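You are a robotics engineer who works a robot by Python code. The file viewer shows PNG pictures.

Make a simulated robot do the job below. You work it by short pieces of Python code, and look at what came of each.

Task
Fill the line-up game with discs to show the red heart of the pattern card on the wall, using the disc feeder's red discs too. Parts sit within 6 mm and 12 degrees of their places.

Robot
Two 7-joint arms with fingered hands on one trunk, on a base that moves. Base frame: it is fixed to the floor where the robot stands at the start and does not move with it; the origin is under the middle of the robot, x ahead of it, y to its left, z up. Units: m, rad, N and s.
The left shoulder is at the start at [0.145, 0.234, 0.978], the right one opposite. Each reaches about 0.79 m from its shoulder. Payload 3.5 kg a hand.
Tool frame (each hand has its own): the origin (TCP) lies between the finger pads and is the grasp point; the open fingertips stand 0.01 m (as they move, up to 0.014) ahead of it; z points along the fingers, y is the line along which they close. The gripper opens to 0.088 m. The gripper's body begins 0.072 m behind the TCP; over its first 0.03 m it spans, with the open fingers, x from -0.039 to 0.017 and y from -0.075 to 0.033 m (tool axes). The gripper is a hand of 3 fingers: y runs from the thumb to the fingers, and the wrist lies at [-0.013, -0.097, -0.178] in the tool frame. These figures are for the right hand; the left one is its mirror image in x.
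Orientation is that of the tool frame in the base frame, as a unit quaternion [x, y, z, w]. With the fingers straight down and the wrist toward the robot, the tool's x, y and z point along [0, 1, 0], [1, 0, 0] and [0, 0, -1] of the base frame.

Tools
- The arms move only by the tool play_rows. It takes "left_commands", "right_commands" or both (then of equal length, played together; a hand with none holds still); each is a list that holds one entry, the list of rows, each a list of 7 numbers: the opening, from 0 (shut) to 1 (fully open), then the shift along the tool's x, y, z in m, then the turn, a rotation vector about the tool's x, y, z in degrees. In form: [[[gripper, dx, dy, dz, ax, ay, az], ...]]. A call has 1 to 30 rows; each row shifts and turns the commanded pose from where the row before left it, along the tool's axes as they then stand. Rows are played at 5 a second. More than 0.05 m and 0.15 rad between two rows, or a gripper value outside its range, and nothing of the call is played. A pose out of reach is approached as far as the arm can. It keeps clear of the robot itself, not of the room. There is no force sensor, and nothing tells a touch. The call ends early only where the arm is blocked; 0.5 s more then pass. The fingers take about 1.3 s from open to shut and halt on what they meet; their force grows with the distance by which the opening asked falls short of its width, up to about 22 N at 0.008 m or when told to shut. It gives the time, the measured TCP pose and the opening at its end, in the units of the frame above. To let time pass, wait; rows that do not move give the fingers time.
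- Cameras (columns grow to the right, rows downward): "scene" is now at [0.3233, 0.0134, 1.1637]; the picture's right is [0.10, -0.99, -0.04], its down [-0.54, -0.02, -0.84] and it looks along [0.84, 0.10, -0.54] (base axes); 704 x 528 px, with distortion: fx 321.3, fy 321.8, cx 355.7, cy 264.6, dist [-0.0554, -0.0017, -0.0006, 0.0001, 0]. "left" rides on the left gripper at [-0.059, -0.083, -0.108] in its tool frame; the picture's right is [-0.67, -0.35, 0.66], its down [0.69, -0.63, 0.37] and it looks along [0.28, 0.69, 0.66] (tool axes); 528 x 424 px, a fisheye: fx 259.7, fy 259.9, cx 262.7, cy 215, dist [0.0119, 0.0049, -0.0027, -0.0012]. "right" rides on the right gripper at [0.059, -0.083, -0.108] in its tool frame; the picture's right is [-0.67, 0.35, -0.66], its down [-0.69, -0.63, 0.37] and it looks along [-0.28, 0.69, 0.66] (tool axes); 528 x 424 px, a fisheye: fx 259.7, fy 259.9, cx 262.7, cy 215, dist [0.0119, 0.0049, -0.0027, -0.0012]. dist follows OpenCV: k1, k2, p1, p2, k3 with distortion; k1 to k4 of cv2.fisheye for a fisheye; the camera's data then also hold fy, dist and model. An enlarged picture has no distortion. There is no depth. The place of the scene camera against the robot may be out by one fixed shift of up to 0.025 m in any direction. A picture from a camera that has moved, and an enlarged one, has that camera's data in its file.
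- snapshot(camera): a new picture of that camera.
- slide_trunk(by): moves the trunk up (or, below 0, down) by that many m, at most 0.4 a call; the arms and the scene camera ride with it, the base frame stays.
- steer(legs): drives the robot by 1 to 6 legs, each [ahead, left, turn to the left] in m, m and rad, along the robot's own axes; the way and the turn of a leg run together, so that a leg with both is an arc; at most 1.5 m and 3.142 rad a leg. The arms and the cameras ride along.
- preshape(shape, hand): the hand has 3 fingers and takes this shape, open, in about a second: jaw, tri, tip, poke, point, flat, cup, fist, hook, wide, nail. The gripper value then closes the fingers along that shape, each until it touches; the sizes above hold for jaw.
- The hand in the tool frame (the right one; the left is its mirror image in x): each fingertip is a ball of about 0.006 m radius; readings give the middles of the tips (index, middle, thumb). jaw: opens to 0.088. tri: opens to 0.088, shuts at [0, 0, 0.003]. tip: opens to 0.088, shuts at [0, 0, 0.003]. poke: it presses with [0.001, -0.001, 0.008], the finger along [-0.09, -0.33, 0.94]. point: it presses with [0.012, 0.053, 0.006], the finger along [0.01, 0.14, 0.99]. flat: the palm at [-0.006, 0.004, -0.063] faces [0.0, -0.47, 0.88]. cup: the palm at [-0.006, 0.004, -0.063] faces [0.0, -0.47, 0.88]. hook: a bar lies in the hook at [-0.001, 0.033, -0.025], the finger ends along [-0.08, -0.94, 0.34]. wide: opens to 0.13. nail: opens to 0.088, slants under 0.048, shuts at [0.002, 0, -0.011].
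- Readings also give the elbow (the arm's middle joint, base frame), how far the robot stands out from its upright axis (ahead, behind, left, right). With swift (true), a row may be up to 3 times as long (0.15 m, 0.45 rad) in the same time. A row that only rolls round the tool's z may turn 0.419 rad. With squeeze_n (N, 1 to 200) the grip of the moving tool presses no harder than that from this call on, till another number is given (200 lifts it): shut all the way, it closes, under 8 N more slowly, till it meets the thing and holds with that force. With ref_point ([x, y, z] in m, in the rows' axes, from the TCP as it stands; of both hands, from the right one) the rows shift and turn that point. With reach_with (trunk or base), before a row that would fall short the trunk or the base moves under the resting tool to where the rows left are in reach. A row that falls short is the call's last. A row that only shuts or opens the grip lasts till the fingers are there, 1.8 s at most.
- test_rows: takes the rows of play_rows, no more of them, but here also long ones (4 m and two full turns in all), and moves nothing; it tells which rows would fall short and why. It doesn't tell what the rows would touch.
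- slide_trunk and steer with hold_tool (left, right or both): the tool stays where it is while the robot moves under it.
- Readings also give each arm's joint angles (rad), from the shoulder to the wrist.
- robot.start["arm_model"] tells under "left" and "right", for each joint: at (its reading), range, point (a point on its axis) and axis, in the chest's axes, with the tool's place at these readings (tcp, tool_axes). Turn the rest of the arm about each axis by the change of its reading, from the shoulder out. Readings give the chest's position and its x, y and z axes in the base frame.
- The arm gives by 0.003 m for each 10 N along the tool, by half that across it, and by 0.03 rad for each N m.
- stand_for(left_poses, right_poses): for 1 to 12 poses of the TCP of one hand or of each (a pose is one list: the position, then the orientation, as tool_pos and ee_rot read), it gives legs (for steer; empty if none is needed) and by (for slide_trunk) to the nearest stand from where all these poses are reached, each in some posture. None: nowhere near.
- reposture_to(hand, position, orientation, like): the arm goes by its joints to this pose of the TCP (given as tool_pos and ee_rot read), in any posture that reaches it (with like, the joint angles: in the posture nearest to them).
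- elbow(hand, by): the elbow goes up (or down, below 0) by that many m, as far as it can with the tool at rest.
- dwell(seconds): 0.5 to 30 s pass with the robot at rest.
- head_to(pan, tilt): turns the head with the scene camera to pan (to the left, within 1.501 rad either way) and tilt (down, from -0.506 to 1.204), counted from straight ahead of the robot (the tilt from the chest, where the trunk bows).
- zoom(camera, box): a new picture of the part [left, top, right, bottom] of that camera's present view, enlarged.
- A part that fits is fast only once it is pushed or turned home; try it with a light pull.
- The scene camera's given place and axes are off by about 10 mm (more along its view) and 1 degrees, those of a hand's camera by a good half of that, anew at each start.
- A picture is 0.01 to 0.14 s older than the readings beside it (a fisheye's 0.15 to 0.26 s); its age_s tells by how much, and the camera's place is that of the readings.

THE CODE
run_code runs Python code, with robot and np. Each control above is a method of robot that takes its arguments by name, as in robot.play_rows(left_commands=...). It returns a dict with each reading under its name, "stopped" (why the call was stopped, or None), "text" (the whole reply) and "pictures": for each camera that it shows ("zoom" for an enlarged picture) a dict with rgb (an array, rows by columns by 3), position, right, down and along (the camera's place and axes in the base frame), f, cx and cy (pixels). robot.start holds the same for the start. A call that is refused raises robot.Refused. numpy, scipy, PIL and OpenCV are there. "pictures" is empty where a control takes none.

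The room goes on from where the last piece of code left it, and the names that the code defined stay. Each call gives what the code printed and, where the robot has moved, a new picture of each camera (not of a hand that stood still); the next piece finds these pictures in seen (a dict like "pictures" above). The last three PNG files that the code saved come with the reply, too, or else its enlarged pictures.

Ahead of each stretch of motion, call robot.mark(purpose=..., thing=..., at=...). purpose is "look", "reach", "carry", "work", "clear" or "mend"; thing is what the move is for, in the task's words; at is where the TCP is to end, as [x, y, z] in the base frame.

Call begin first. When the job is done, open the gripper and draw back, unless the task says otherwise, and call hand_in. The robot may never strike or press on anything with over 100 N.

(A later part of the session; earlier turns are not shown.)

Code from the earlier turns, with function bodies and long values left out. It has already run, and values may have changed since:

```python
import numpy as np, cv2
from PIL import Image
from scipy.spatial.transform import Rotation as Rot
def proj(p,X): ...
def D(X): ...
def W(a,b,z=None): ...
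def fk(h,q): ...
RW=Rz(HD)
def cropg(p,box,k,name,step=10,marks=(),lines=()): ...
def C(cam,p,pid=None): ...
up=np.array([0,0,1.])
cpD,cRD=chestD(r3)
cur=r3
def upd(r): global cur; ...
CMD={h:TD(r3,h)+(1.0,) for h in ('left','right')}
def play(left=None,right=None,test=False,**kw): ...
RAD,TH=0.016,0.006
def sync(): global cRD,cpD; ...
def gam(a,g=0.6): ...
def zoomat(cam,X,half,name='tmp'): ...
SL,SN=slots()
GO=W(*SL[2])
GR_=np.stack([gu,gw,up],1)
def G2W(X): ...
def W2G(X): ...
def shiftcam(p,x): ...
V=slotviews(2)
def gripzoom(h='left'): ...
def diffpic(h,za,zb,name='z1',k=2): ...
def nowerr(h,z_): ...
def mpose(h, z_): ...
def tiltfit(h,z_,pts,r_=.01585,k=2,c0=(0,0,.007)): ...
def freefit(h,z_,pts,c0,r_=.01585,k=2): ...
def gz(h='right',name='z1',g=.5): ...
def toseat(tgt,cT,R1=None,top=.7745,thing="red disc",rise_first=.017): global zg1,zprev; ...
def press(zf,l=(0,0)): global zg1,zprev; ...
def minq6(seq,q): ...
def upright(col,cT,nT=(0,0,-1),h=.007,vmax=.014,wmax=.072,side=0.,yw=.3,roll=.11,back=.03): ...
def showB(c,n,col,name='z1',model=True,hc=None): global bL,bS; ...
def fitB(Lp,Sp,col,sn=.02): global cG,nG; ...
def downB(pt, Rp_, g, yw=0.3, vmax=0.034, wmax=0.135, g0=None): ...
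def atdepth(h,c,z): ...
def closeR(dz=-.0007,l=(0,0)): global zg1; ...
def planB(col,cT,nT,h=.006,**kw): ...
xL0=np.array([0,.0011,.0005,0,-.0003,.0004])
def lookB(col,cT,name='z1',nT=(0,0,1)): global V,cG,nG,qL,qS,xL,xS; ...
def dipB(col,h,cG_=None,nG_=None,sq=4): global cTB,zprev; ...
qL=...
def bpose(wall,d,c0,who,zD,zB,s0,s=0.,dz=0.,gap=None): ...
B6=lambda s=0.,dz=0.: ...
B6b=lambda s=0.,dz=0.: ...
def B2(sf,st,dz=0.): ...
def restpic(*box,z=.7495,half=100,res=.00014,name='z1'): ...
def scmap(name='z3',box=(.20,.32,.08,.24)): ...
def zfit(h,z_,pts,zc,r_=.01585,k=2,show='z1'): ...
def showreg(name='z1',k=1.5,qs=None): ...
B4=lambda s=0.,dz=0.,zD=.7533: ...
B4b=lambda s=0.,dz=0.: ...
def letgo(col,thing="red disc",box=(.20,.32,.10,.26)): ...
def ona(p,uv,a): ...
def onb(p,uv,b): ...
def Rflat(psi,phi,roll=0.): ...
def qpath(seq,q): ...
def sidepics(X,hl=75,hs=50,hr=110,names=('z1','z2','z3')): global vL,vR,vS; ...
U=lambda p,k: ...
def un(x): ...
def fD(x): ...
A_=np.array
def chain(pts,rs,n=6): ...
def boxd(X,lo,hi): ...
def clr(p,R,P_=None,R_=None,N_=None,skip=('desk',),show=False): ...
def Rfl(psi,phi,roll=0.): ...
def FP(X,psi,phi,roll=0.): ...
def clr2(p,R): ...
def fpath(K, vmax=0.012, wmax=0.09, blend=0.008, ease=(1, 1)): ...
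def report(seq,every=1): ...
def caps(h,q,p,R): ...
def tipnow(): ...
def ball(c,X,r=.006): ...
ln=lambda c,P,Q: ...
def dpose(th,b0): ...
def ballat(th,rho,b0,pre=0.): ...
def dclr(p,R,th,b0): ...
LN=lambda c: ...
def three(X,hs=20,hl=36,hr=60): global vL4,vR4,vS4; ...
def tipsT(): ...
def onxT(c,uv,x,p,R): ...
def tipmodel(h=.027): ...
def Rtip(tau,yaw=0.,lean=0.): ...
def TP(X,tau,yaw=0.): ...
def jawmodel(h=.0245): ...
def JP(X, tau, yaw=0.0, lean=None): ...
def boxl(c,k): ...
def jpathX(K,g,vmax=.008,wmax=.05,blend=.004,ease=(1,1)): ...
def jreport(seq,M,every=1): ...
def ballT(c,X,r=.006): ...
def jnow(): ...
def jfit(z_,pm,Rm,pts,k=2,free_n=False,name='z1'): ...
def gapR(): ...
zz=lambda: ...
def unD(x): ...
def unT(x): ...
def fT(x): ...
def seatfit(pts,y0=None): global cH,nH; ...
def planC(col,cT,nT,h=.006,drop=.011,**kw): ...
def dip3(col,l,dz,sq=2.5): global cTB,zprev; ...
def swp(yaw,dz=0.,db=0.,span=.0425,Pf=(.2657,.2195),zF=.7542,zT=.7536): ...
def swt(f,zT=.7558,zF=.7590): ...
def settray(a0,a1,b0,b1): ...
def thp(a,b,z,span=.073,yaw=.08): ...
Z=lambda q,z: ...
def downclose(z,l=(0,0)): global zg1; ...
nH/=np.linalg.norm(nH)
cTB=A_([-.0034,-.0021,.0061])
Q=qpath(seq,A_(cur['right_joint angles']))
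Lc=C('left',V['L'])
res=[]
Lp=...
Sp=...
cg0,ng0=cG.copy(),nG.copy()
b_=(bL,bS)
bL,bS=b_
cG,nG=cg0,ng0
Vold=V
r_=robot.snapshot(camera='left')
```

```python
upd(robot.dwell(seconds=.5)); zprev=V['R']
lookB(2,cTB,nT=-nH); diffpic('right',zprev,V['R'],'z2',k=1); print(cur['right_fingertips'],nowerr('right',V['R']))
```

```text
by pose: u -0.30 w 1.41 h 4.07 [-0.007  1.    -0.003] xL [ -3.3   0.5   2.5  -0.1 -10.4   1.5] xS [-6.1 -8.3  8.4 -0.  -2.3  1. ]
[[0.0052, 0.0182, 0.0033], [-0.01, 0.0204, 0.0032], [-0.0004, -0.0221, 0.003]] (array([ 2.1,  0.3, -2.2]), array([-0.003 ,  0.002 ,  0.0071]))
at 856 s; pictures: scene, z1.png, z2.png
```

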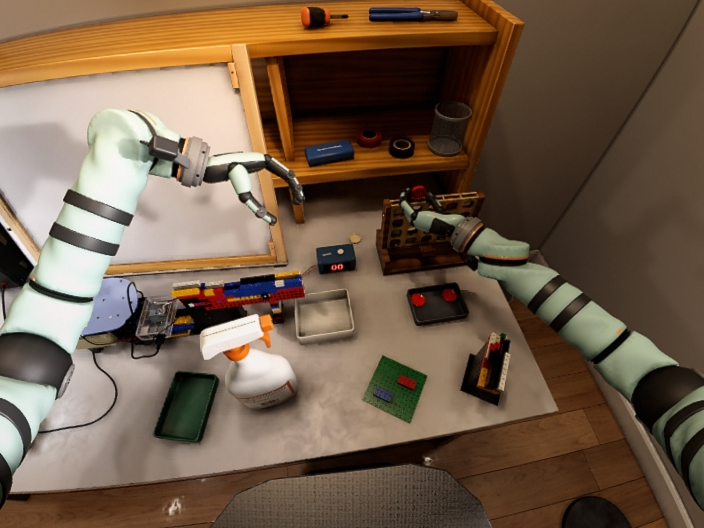

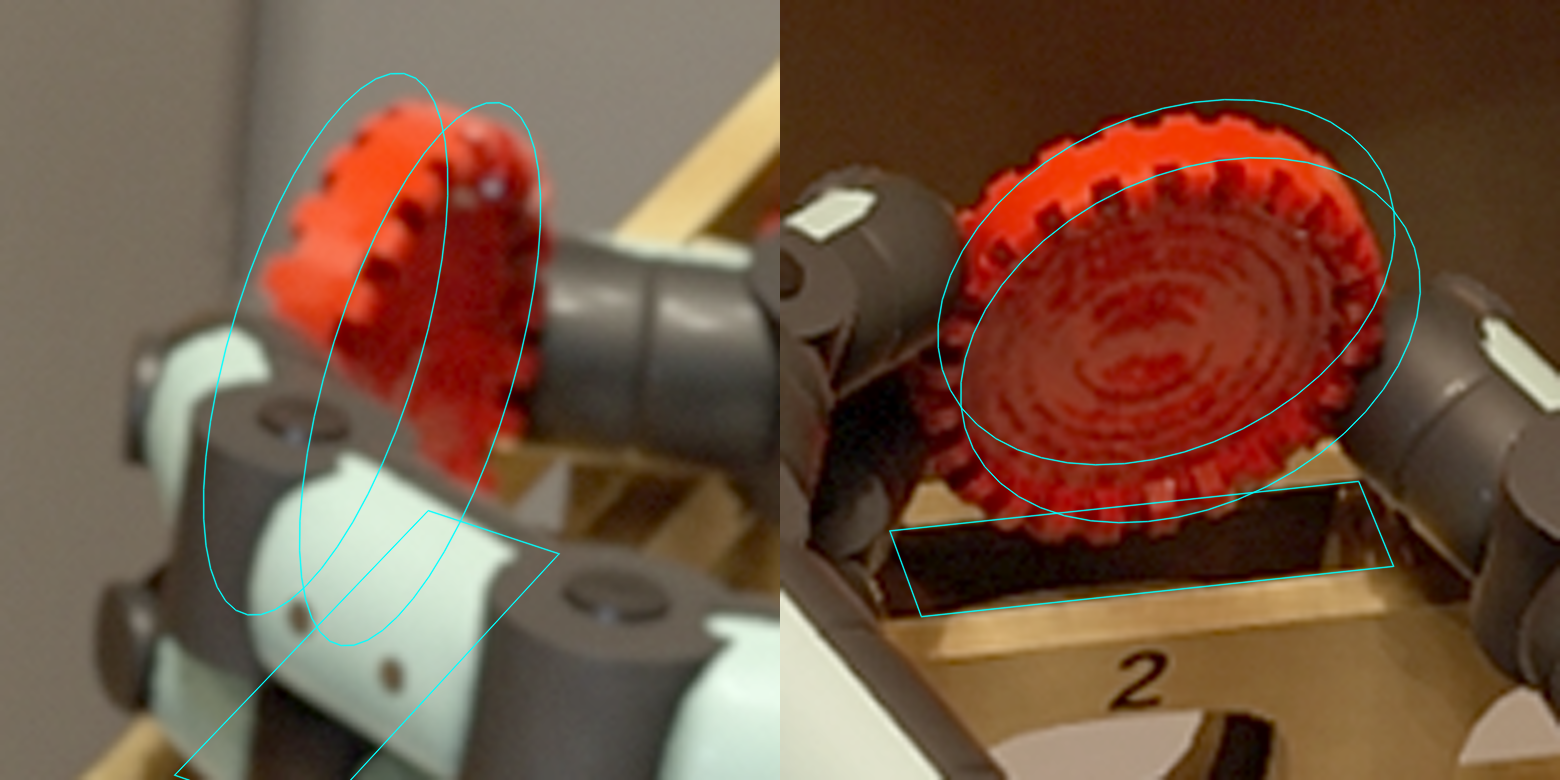

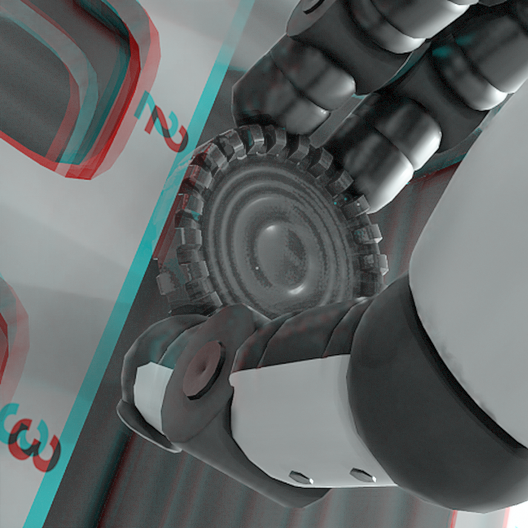

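```python
Sc=C('scene',V['S']); Lc=C('left',V['L']); xS0=A_([.0003,.0014,-.0012,0,-.002,.0025])
for x0 in (xS0,np.zeros(6),xS0+A_([-.001,0,0,0,0,0])):
    x,n=register1([Sc],x0,.002,False); print('S',np.round(x*1e3,1),n)
for x0 in (xL0,A_([-.0022,-.0004,.0027,0,-.002,0]),A_([0,.002,.001,0,0,0])):
    x,n=register1([Lc],x0,.0018,False); print('L',np.round(x*1e3,1),n)
xS=register1([Sc],xS0,.002,False)[0]; qS=shiftcam(Sc,xS)
showreg('r1',k=2,qs=[qL]); showreg('r2',k=2.6,qs=[qS])
```

```text
S [-6.  -8.3  8.4 -0.  -2.3  1. ] 9.0
S [-0.1  1.2 -0.8 -0.  -1.5  2.2] 9.0
S [-6.  -8.3  8.4 -0.  -2.2  1. ] 9.0
L [ -3.3   0.5   2.5  -0.1 -10.4   1.5] 7.0
L [ -2.5   0.7   2.   -0.  -10.9   3. ] 8.0
L [ -2.9   0.6   2.3  -0.  -10.3   2.1] 7.0
at 856 s; pictures: r1.png, r2.png
```

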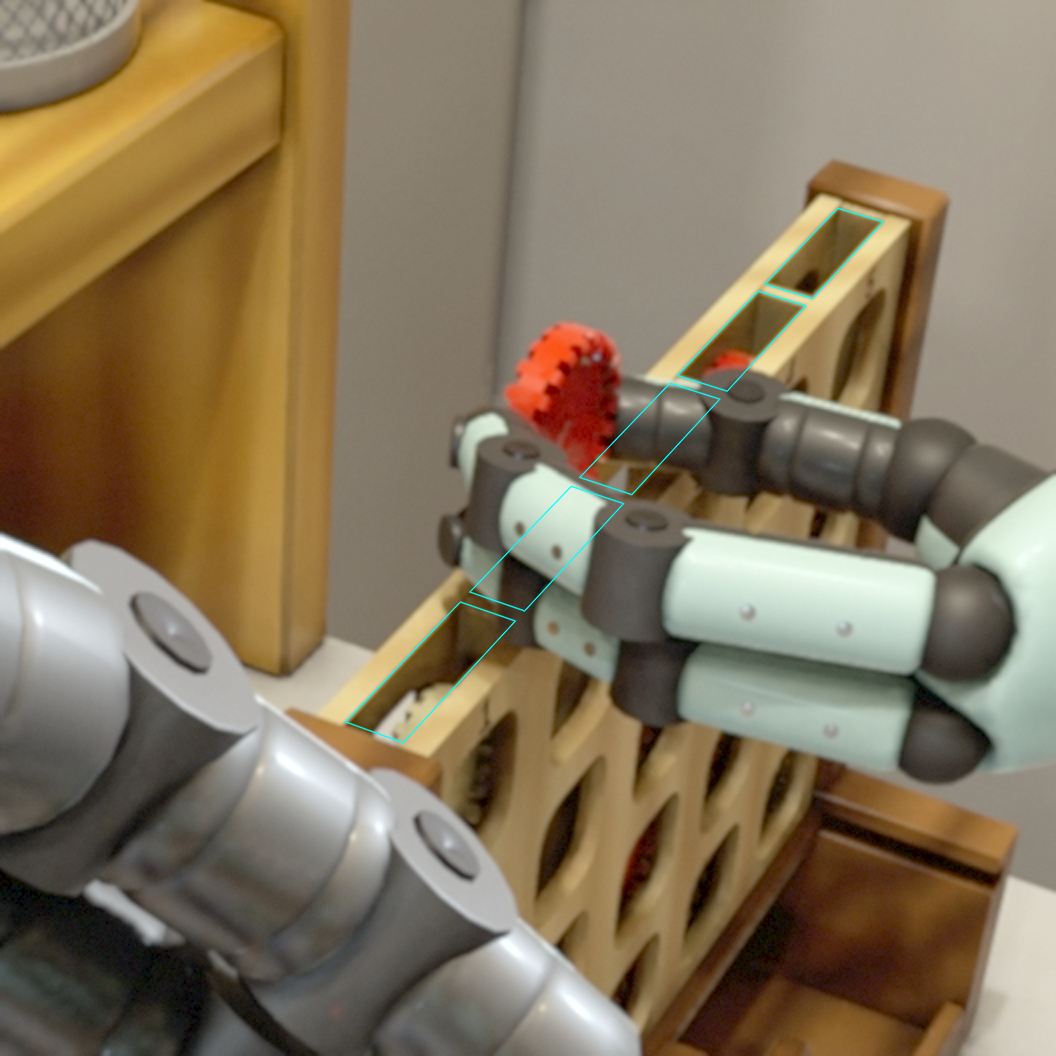

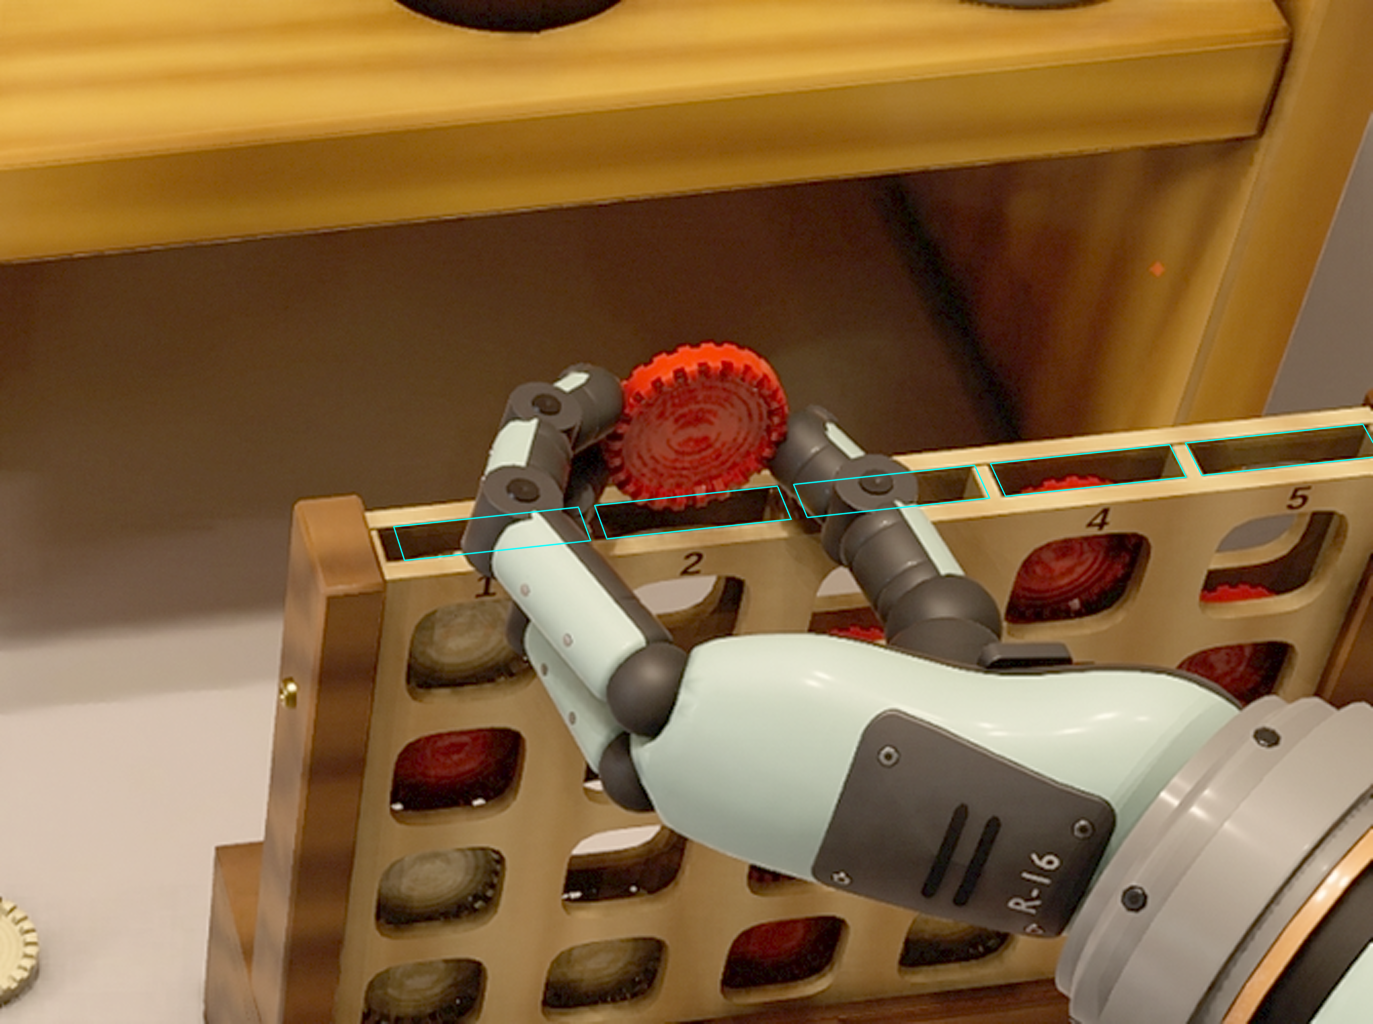

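```python
from scipy.ndimage import map_coordinates, gaussian_filter
from scipy.optimize import minimize
def reg2(p,cam,verbose=True):
    I=gaussian_filter(np.log(p['rgb'].astype(float)[...,:2].mean(2)+12),.7); Pi=[];Po=[];Wt=[]; hw=.0043; d=.0007
    for c_ in range(5):
        u0=.037*(c_-2)
        for s_ in (-1,1):
            for u in np.linspace(-.014,.014,12): Pi.append((u0+u,s_*(hw-d),0)); Po.append((u0+u,s_*(hw+d),0)); Wt.append(1)
            if (c_,s_)!=(0,-1):
                for w in np.linspace(-.003,.003,4): Pi.append((u0+s_*(.017-.001),w,0)); Po.append((u0+s_*(.017+.001),w,0)); Wt.append(2.5)
    Pi,Po,Wt=G2W(Pi),G2W(Po),A_(Wt); ray=(GO-p['position'])@GR_; ray/=np.linalg.norm(ray); e1=np.cross(ray,[0,0,1.]); e1/=np.linalg.norm(e1); e2=np.cross(ray,e1)
    X=lambda v:np.r_[v[0]*e1+v[1]*e2+v[3]*ray,v[2]*ray]
    def sc(v):
        q=shiftcam(p,X(v)); a,b=proj(q,Pi),proj(q,Po); g=map_coordinates(I,b.T[::-1],order=1,mode='nearest')-map_coordinates(I,a.T[::-1],order=1,mode='nearest')
        return -(Wt*np.clip(g,0,1.)).sum()+(v[2]/.005)**2+(v[3]/.003)**2
    G=[(a,b,0,0) for a in np.arange(-.005,.0051,.0005) for b in np.arange(-.005,.0051,.0005)]; v0=min(G,key=sc)
    so=minimize(lambda v:sc(v*1e-3),A_(v0)*1e3,method='Nelder-Mead',options=dict(xatol=.02,fatol=.01,initial_simplex=A_(v0)*1e3+np.vstack([np.zeros(4),np.diag([.3,.3,2,1.5])])))
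    if verbose: print(cam,np.round(so.x,2),'score %.0f'%-so.fun)
    return X(so.x*1e-3)
xS=reg2(Sc,'S'); xL=reg2(Lc,'L'); qS=shiftcam(Sc,xS); qL=shiftcam(Lc,xL); print(np.round(xS*1e3,1),np.round(xL*1e3,1))
reg2(C('left',Vold['L']),'Lold'); reg2(C('scene',Vold['S']),'Sold')
showreg('r1',k=2,qs=[qL]); showreg('r2',k=2.6,qs=[qS])
pm,Rm=mpose('right',V['R']); showB(W(*(pm+Rm@cTB)),RW@Rm@(-nH),2)
```

```text
S [-1.09  0.17 -1.28 -0.1 ] score 137
L [-1.35 -1.36 -4.64  0.23] score 96
[-1.1  0.3 -0.1 -0.4 -0.9  0.8] [ 0.4  1.6  1.  -3.7 -1.4  2.4]
Lold [-1.98 -1.11 -5.21 -2.47] score 101
Sold [-0.29 -0.3  -0.35 -0.96] score 142
at 856 s; pictures: r1.png, r2.png, z1.png
```

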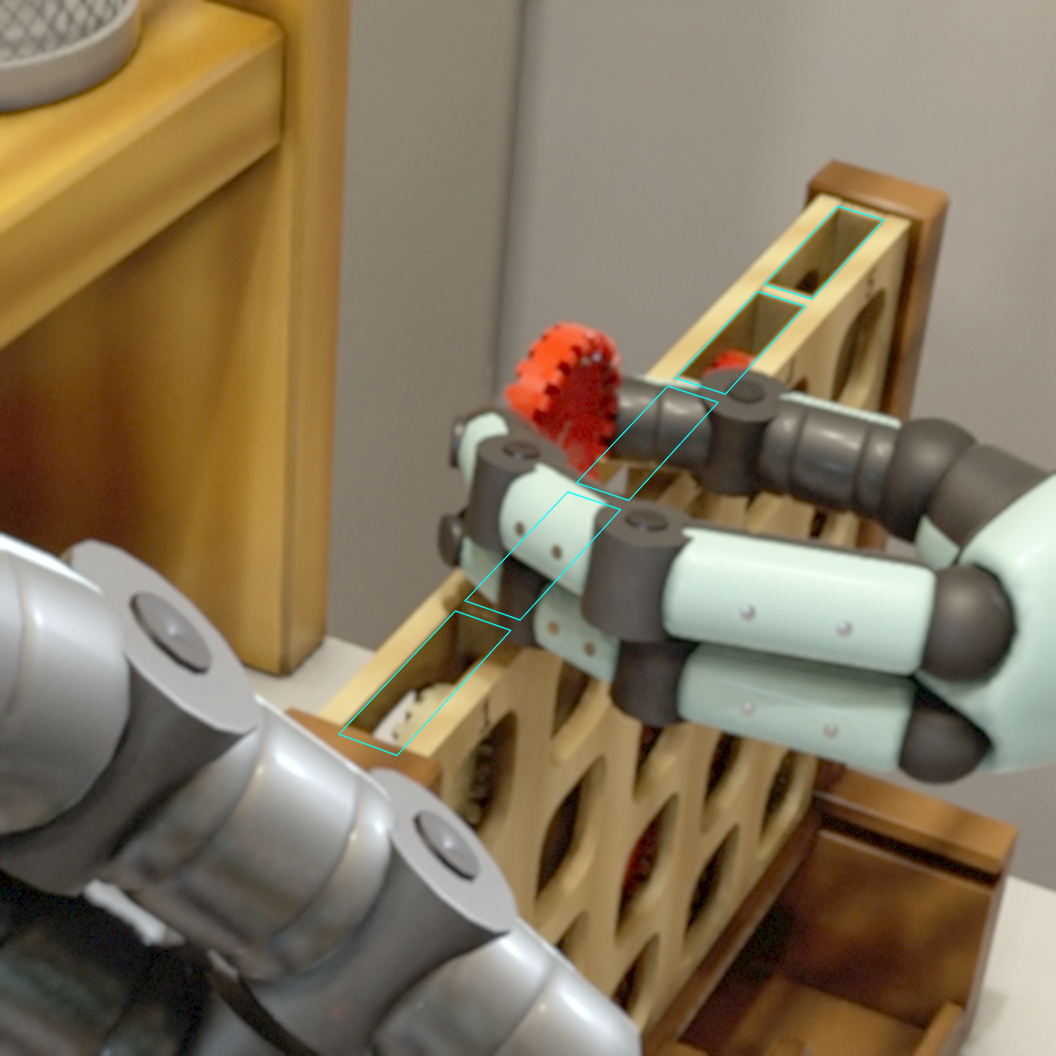

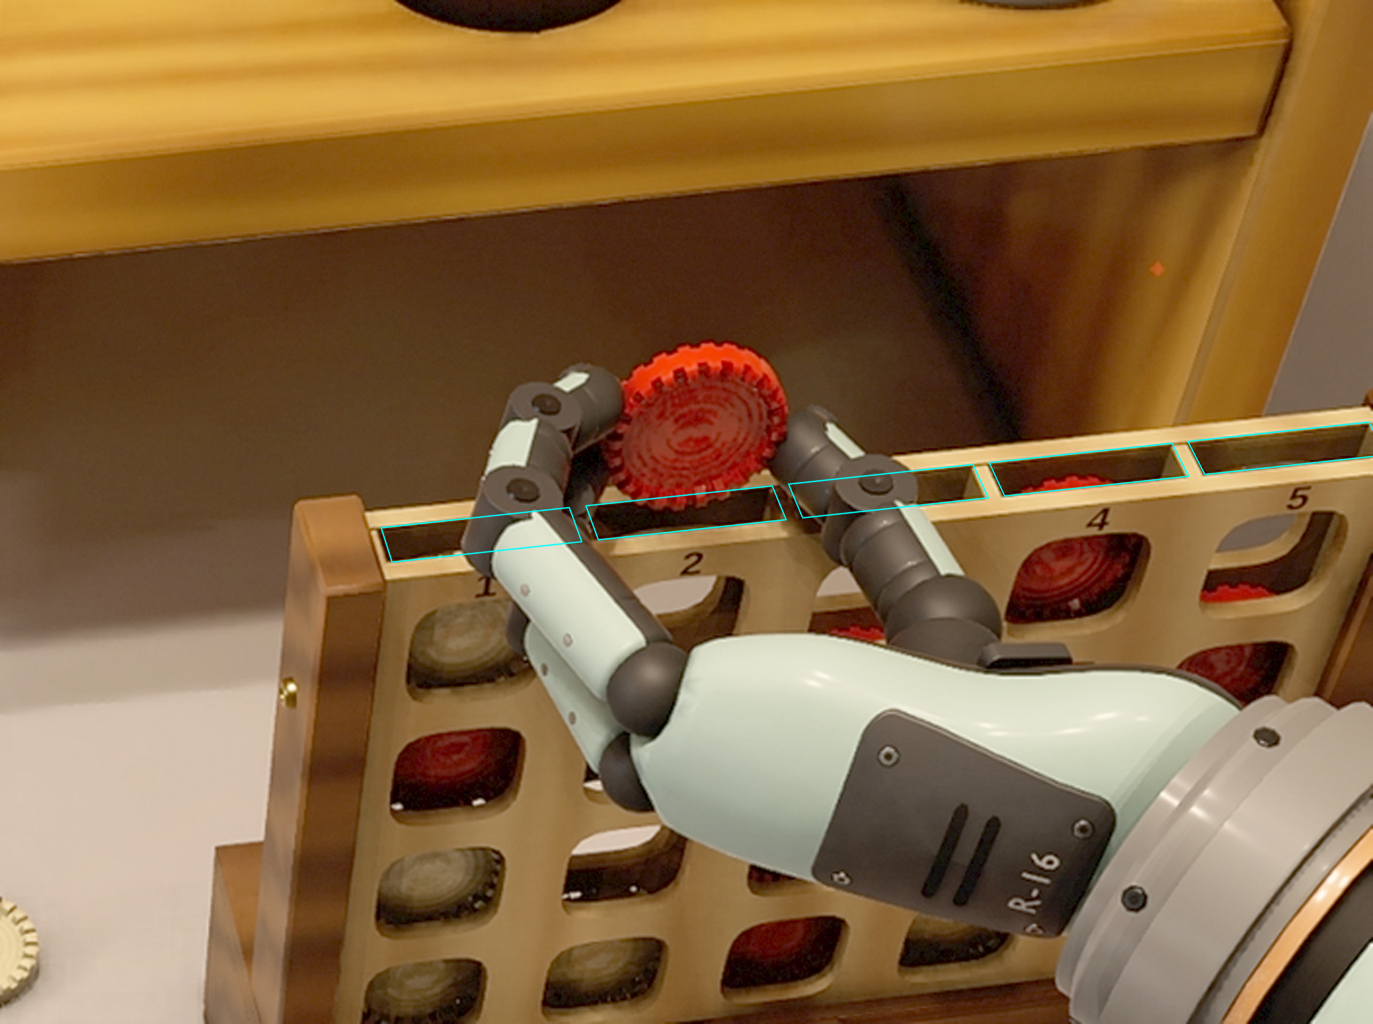

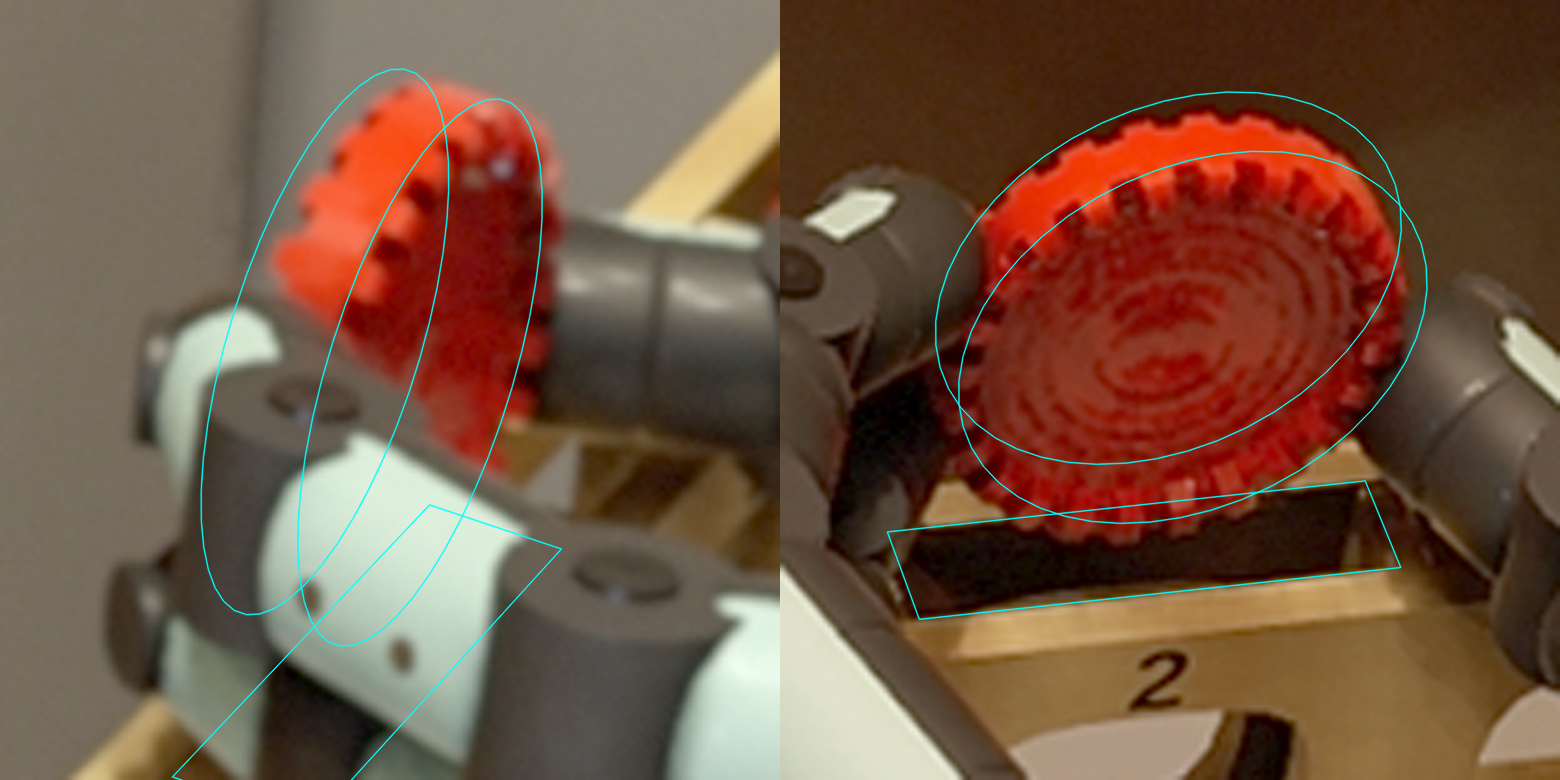

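```python
def lookC(col,cT,name='z1',nT=(0,0,1)):
    global V,xL,xS,qL,qS,cG,nG
    Xs=W(*SL[col-1]); V=dict(S=zoomat('scene',Xs,44),L=zoomat('left',Xs,44),R=gripzoom('right'))
    Sc,Lc=C('scene',V['S']),C('left',V['L']); xS=reg2(Sc,'S'); xL=reg2(Lc,'L'); qS=shiftcam(Sc,xS); qL=shiftcam(Lc,xL)
    pm,Rm=mpose('right',V['R']); c=W(*(pm+Rm@np.array(cT))); n=RW@Rm@np.array(nT,float); n/=np.linalg.norm(n); cG,nG=W2G(c),n@GR_
    print('by pose: u %.2f w %.2f h %.2f'%(cG[0]*1e3-37*(col-3),cG[1]*1e3,(cG[2]-RAD)*1e3),np.round(nG,3)); showB(c,n,col,name)
lookB=lookC
Lp=[(273,255),(303,190),(335,140),(365,103),(398,83),(435,78),(480,88),(522,106),(550,137),(562,178),(563,225),(556,295),(546,360),(532,412)]
Sp=[(982,216),(1012,180),(1062,148),(1112,127),(1170,115),(1225,111),(1280,119),(1328,143),(1363,181),(1388,226),(1404,275),(1404,322),(1391,367),(1366,412),(1329,454),(1281,488),(1236,512),(1181,532),(1126,544),(1070,538),(1022,522),(981,492),(956,452),(946,412)]
cg0,ng0=cG.copy(),nG.copy(); b_=(bL,bS)
fitB(Lp,Sp,2,sn=.05); bL,bS=b_; cG,nG=cg0,ng0
fitB(Lp,Sp,2,sn=.01)
```

```text
LS: u -2.09 w -0.81 n [-0.017  0.999 -0.033] foot w -1.33 h 4.78 pad [ 0.49 -0.78] rms 0.56
LS: u -2.04 w -0.64 n [-0.01   1.    -0.016] foot w -0.89 h 4.63 pad [ 0.77 -0.58] rms 0.63
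at 856 s; pictures: z1.png
```

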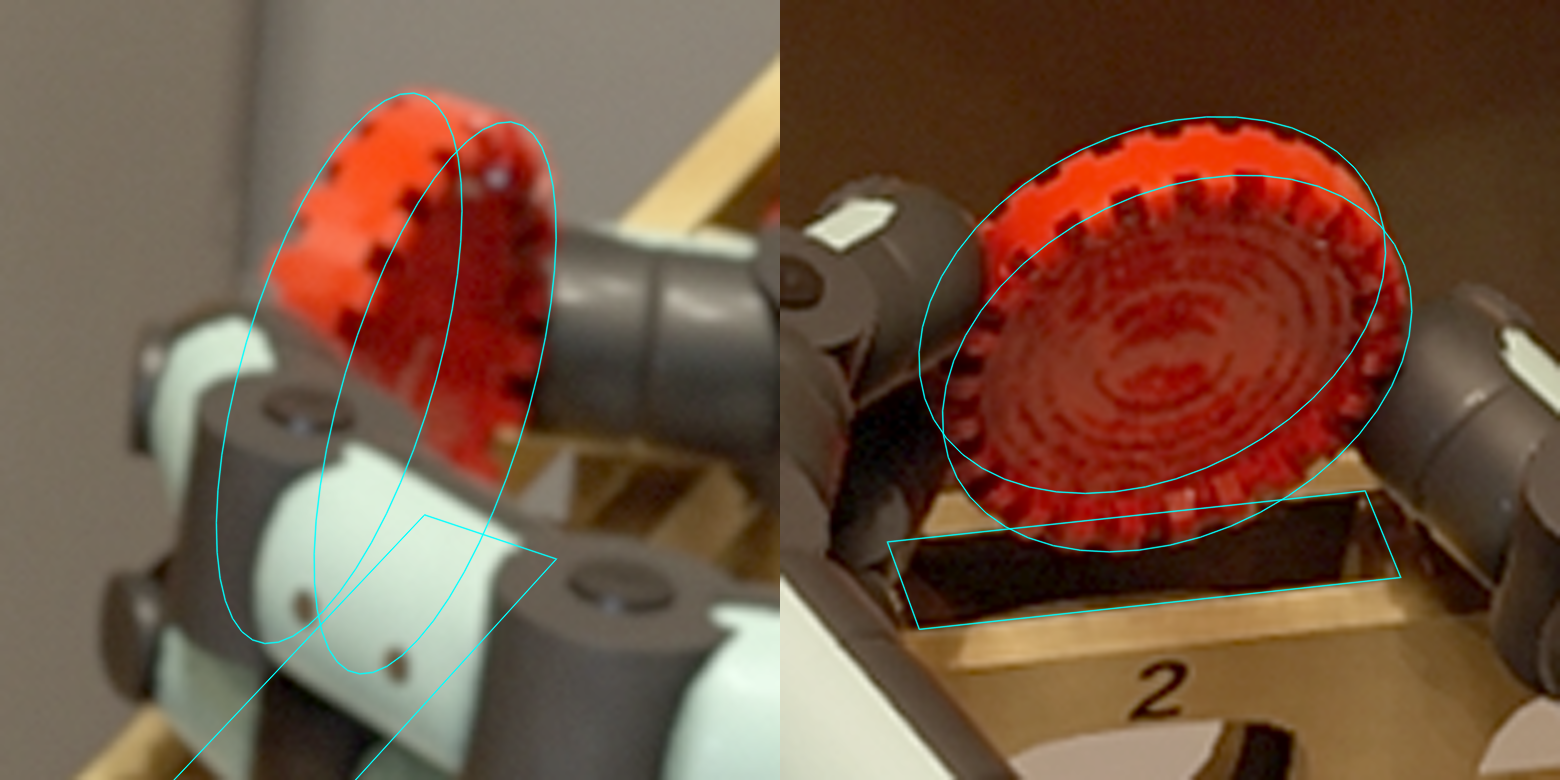

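```python
def dip4(col,l,dz,sq=2.2,rot=None):
    global zprev,cTB
    pm,Rm=mpose('right',V['R']); cTB=Rm.T@(D(G2W(cG))-pm); p,R,g=CMD['right']; l=A_([l[0],l[1],0]); zprev=V['R']
    R1=R if rot is None else Rot.from_rotvec(rot).as_matrix()@R; l=l+(R-R1)@cTB
    play(right=[(p+l*a+up*dz*f,R1,0) for a,f in ((.7,.15),(1,.55),(1,.9),(1,1),(1,1),(1,1))],squeeze_n=sq)
    lookC(col,cTB,nT=-nH); diffpic('right',zprev,V['R'],'z2',k=1); print(cur['right_fingertips'],nowerr('right',V['R']))
dip4(2,(.0008,-.0021),-.0036)
```

```text
right t=857.0 [0.3909 0.2121 0.9367] err [ 1.  -0.2 -0.5] open 0.0269 tips [0.0052, 0.0182, 0.0033] [-0.0004, -0.0221, 0.003] q [ 0.49  0.68 -0.54  1.45 -0.37  0.28 -0.45]
S [ 0.22 -0.17 -1.84  2.55] score 138
L [-1.37 -1.49 -4.79  0.53] score 95
by pose: u 0.52 w 0.40 h 1.55 [-0.007  1.    -0.004]
[[0.0052, 0.0182, 0.0033], [-0.01, 0.0204, 0.0032], [-0.0004, -0.0221, 0.003]] (array([ 2.3, -0.3, -2.3]), array([-0.0057,  0.0042,  0.0057]))
at 857 s; pictures: scene, z1.png, z2.png
```

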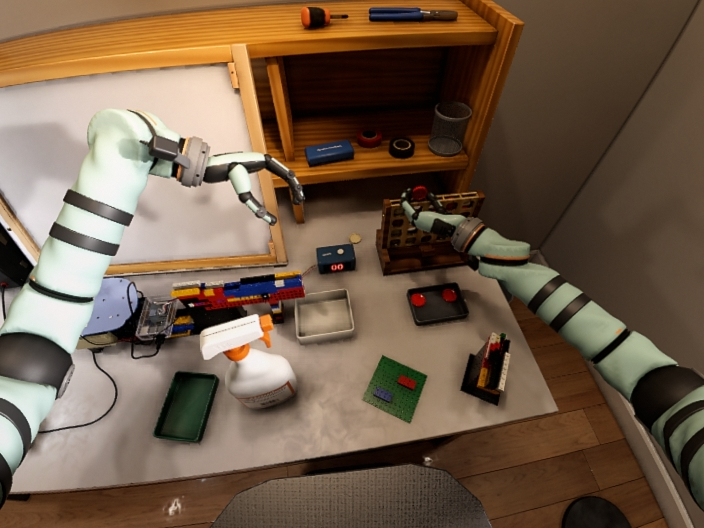

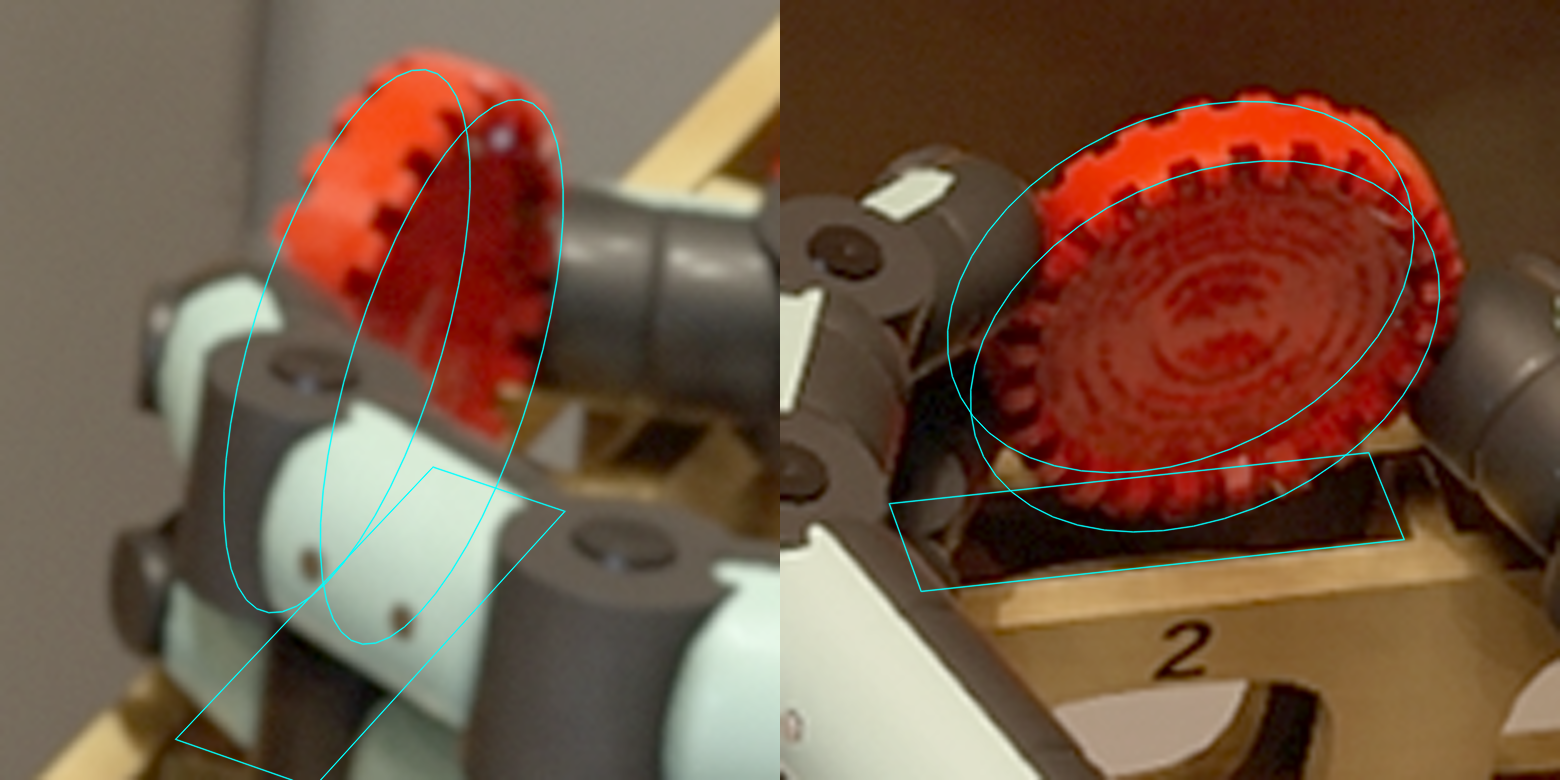

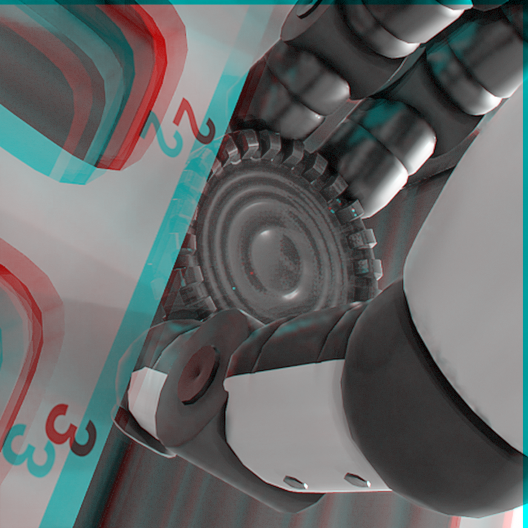

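```python
im=np.concatenate([mapG for mapG in []] ,0) if False else None
def topmap(q,u0=-.1,u1=.1,w0=-.012,w1=.012,res=.00013):
    us=np.arange(u0,u1,res); ws=np.arange(w1,w0,-res); UU,WW=np.meshgrid(us,ws); uv=proj(q,G2W(np.c_[UU.ravel(),WW.ravel(),0*UU.ravel()])).reshape(*UU.shape,2).astype(np.float32)
    A=cv2.remap(gam(q['rgb'],.6),uv[...,0],uv[...,1],cv2.INTER_CUBIC).copy()
    for c_ in range(5):
        u=.037*(c_-2); cv2.rectangle(A,(int((u-.017-u0)/res),int((w1-.0044)/res)),(int((u+.017-u0)/res),int((w1+.0044)/res)),(0,255,255),1)
    return A
So=C('scene',Vold['S']); 
Image.fromarray(np.concatenate([topmap(qS),topmap(C('scene',V['S'])),topmap(shiftcam(So,reg2(So,'So'))),topmap(qL)],0)).save('r1.png')
```

```text
So [-0.29 -0.3  -0.35 -0.96] score 142
at 857 s; pictures: r1.png
```

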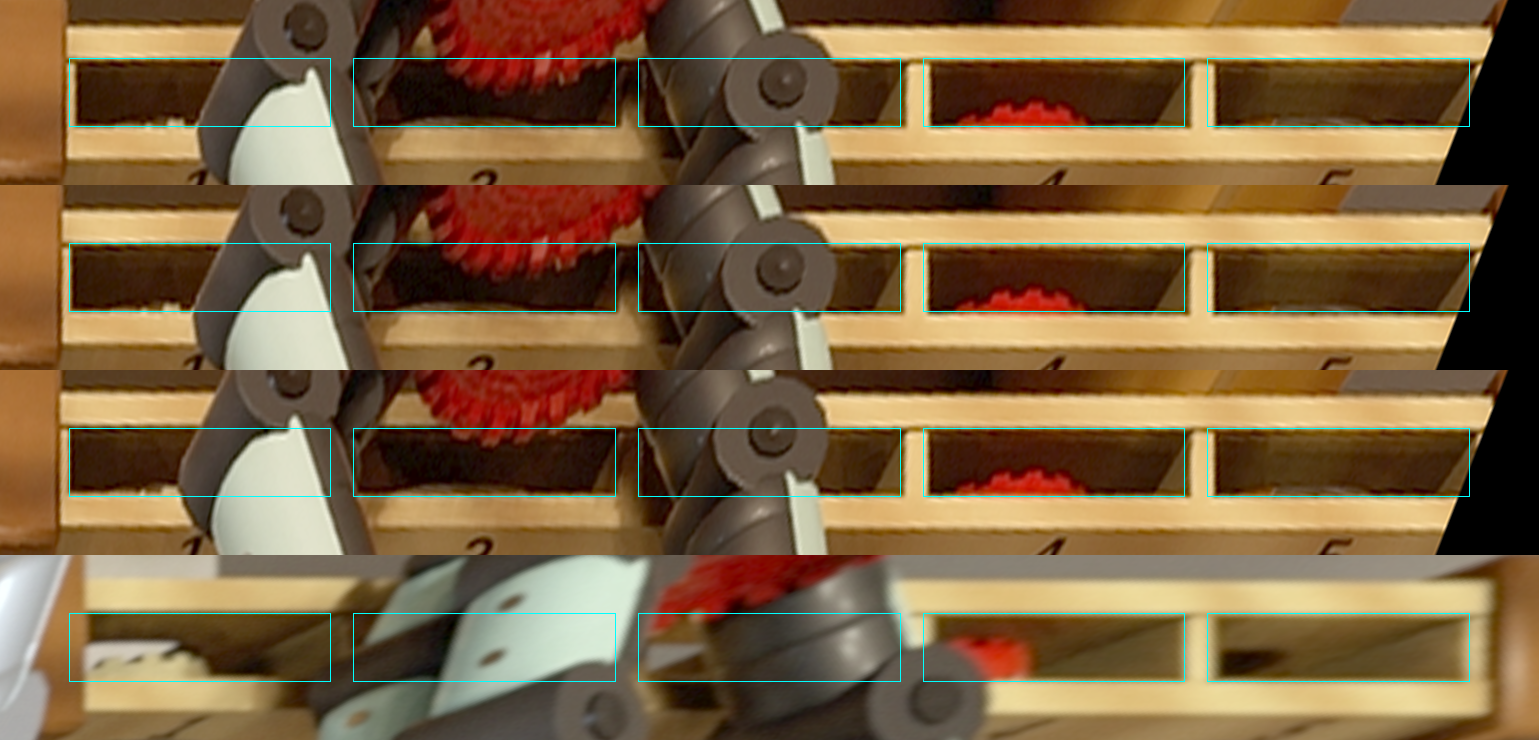

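```python
xS=xS+A_([-.0005,0,0,0,0,0]); qS=shiftcam(C('scene',V['S']),xS)
Lp=[(273,222),(304,158),(336,110),(366,73),(399,53),(435,48),(480,58),(522,76),(550,107),(562,148),(563,195),(556,265),(546,330),(532,382)]
Sp=[(1037,198),(1068,162),(1118,130),(1168,108),(1226,95),(1281,91),(1336,100),(1384,125),(1419,162),(1445,208),(1461,256),(1461,303),(1447,349),(1422,393),(1385,435),(1337,469),(1292,493),(1237,513),(1182,524),(1126,518),(1078,502),(1037,472),(1010,432),(1000,392)]
nG=A_([0,1.,0]); fitB(Lp,Sp,2,sn=.01)
```

```text
LS: u 2.23 w 1.35 n [-0.002  1.    -0.014] foot w 1.13 h 1.46 pad [ 0.81 -0.42] rms 0.60
at 857 s; pictures: z1.png
```

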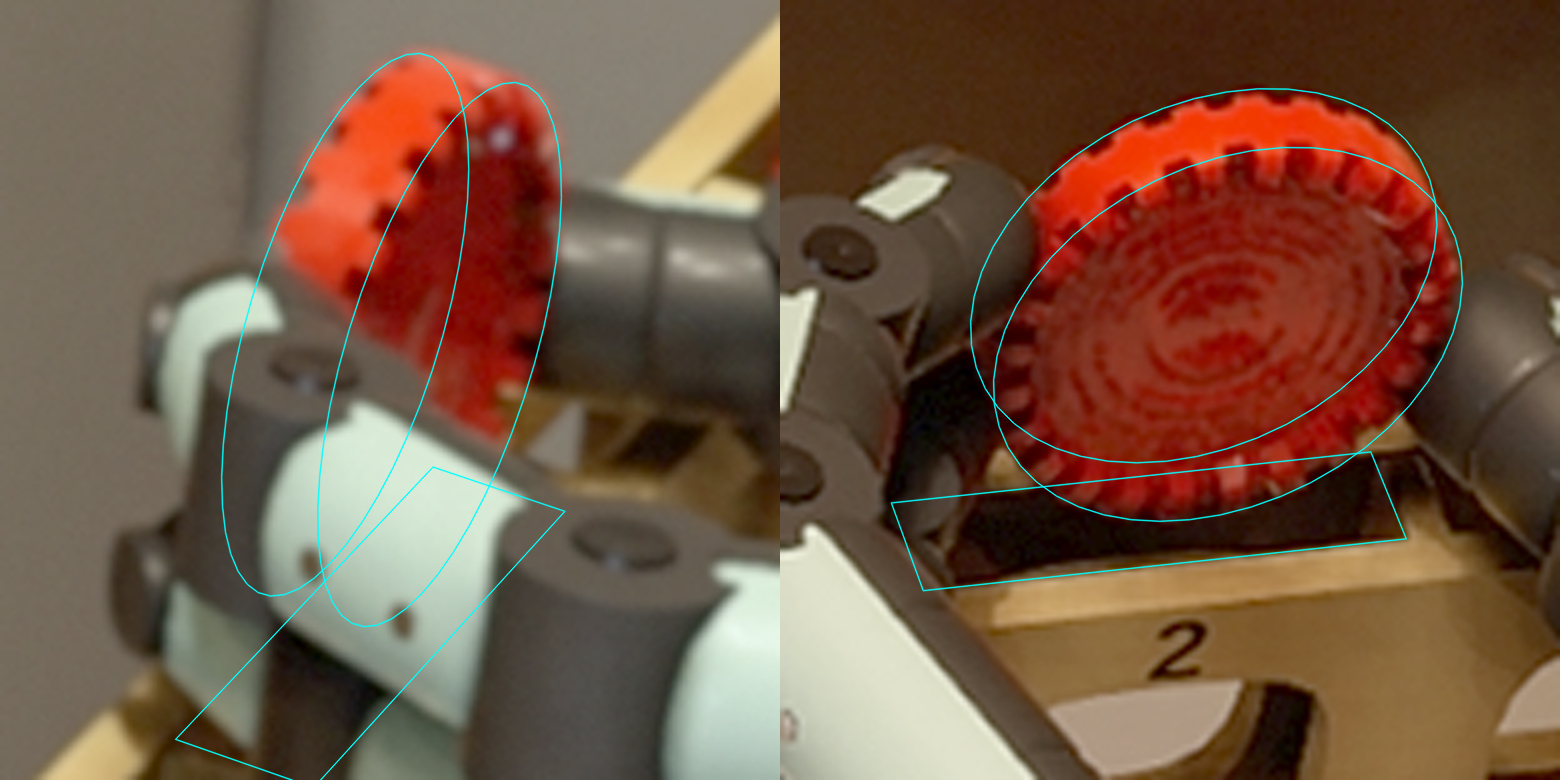

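```python
sync(); q=A_(cur['right_joint angles']); pc,Rc,P_,Ax=fk('right',q); J=np.concatenate([cRD@np.cross(Ax,pc-P_).T,0.2*cRD@Ax.T]); Ji=np.linalg.pinv(J)
np.set_printoptions(suppress=True,linewidth=170)
print('tip per mrad (mm)\n',np.round(J[:3],2))
for n,v in (('down 1',(0,0,-1)),('-a 1',(-1,0,0)),('+b 1',(0,1,0)),('last step',(.8,-2.1,-3.6)),('next?',(-.8,1.5,-1))): print(n,np.round(Ji[:,:3]@A_(v),2))
print('carry end',np.round((Q[-1]-Q[-3])*1e3,1),np.round((Q[-3]-Q[-5])*1e3,1))
```

```text
tip per mrad (mm)
 [[ 0.26  0.03  0.17 -0.11  0.   -0.07 -0.01]
 [ 0.17 -0.45 -0.32  0.33 -0.01  0.14  0.01]
 [ 0.56  0.03  0.36  0.34  0.02  0.08 -0.03]]
down 1 [-0.84 -2.33  0.87 -3.1  -1.24  2.95 -2.77]
-a 1 [-3.06  1.21  0.64  4.62  0.33 -1.9   0.28]
+b 1 [ 0.39 -1.63 -0.76  0.93 -0.02 -2.54  0.16]
last step [ -1.38  -5.94   4.23 -16.8   -4.67  17.49 -10.54]
next? [-2.7  -3.8   0.24  1.98 -1.01 -2.39 -2.3 ]
carry end [  6.9 -35.3   5.8 -62.8 -18.6  45.8 -32.4] [ -30.9 -123.2  109.7  -60.5  -46.9   24.7  -97.5]
at 857 s; pictures: none, as the robot has not moved
```

```python
def dip5(col,steps,sq=2.2):
    global zprev,cTB
    pm,Rm=mpose('right',V['R']); cTB=Rm.T@(D(G2W(cG))-pm); p,R,g=CMD['right']; zprev=V['R']
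    play(right=[(p+A_(s_)*1e-3,R,0) for s_ in list(steps)+[steps[-1]]*2],squeeze_n=sq)
    lookC(col,cTB,nT=-nH); diffpic('right',zprev,V['R'],'z2',k=1); print(cur['right_fingertips'],nowerr('right',V['R']))
dip5(2,[(-.85,.5,-1.0),(-.9,.6,-1.3),(-1.0,1.0,-2.7),(-1.0,1.4,-4.1),(-1.0,1.5,-4.7)])
```

```text
right t=858.5 [0.39   0.2146 0.9317] err [ 1.1  0.8 -0.8] open 0.0273 tips [0.0052, 0.0182, 0.0033] [-0.0005, -0.0198, 0.0018] q [ 0.48  0.66 -0.53  1.45 -0.38  0.29 -0.46]
S [-1.18  0.18 -1.2  -0.75] score 139
L [-1.41 -1.26 -6.18 -3.15] score 109
by pose: u 0.40 w -0.35 h -2.47 [-0.008  1.    -0.004]
[[0.0052, 0.0182, 0.0033], [-0.01, 0.0204, 0.0032], [-0.0005, -0.0198, 0.0018]] (array([ 0.8, -0.6, -0.4]), array([-0.0031,  0.0038,  0.0082]))
at 859 s; pictures: scene, right, z1.png, z2.png
```

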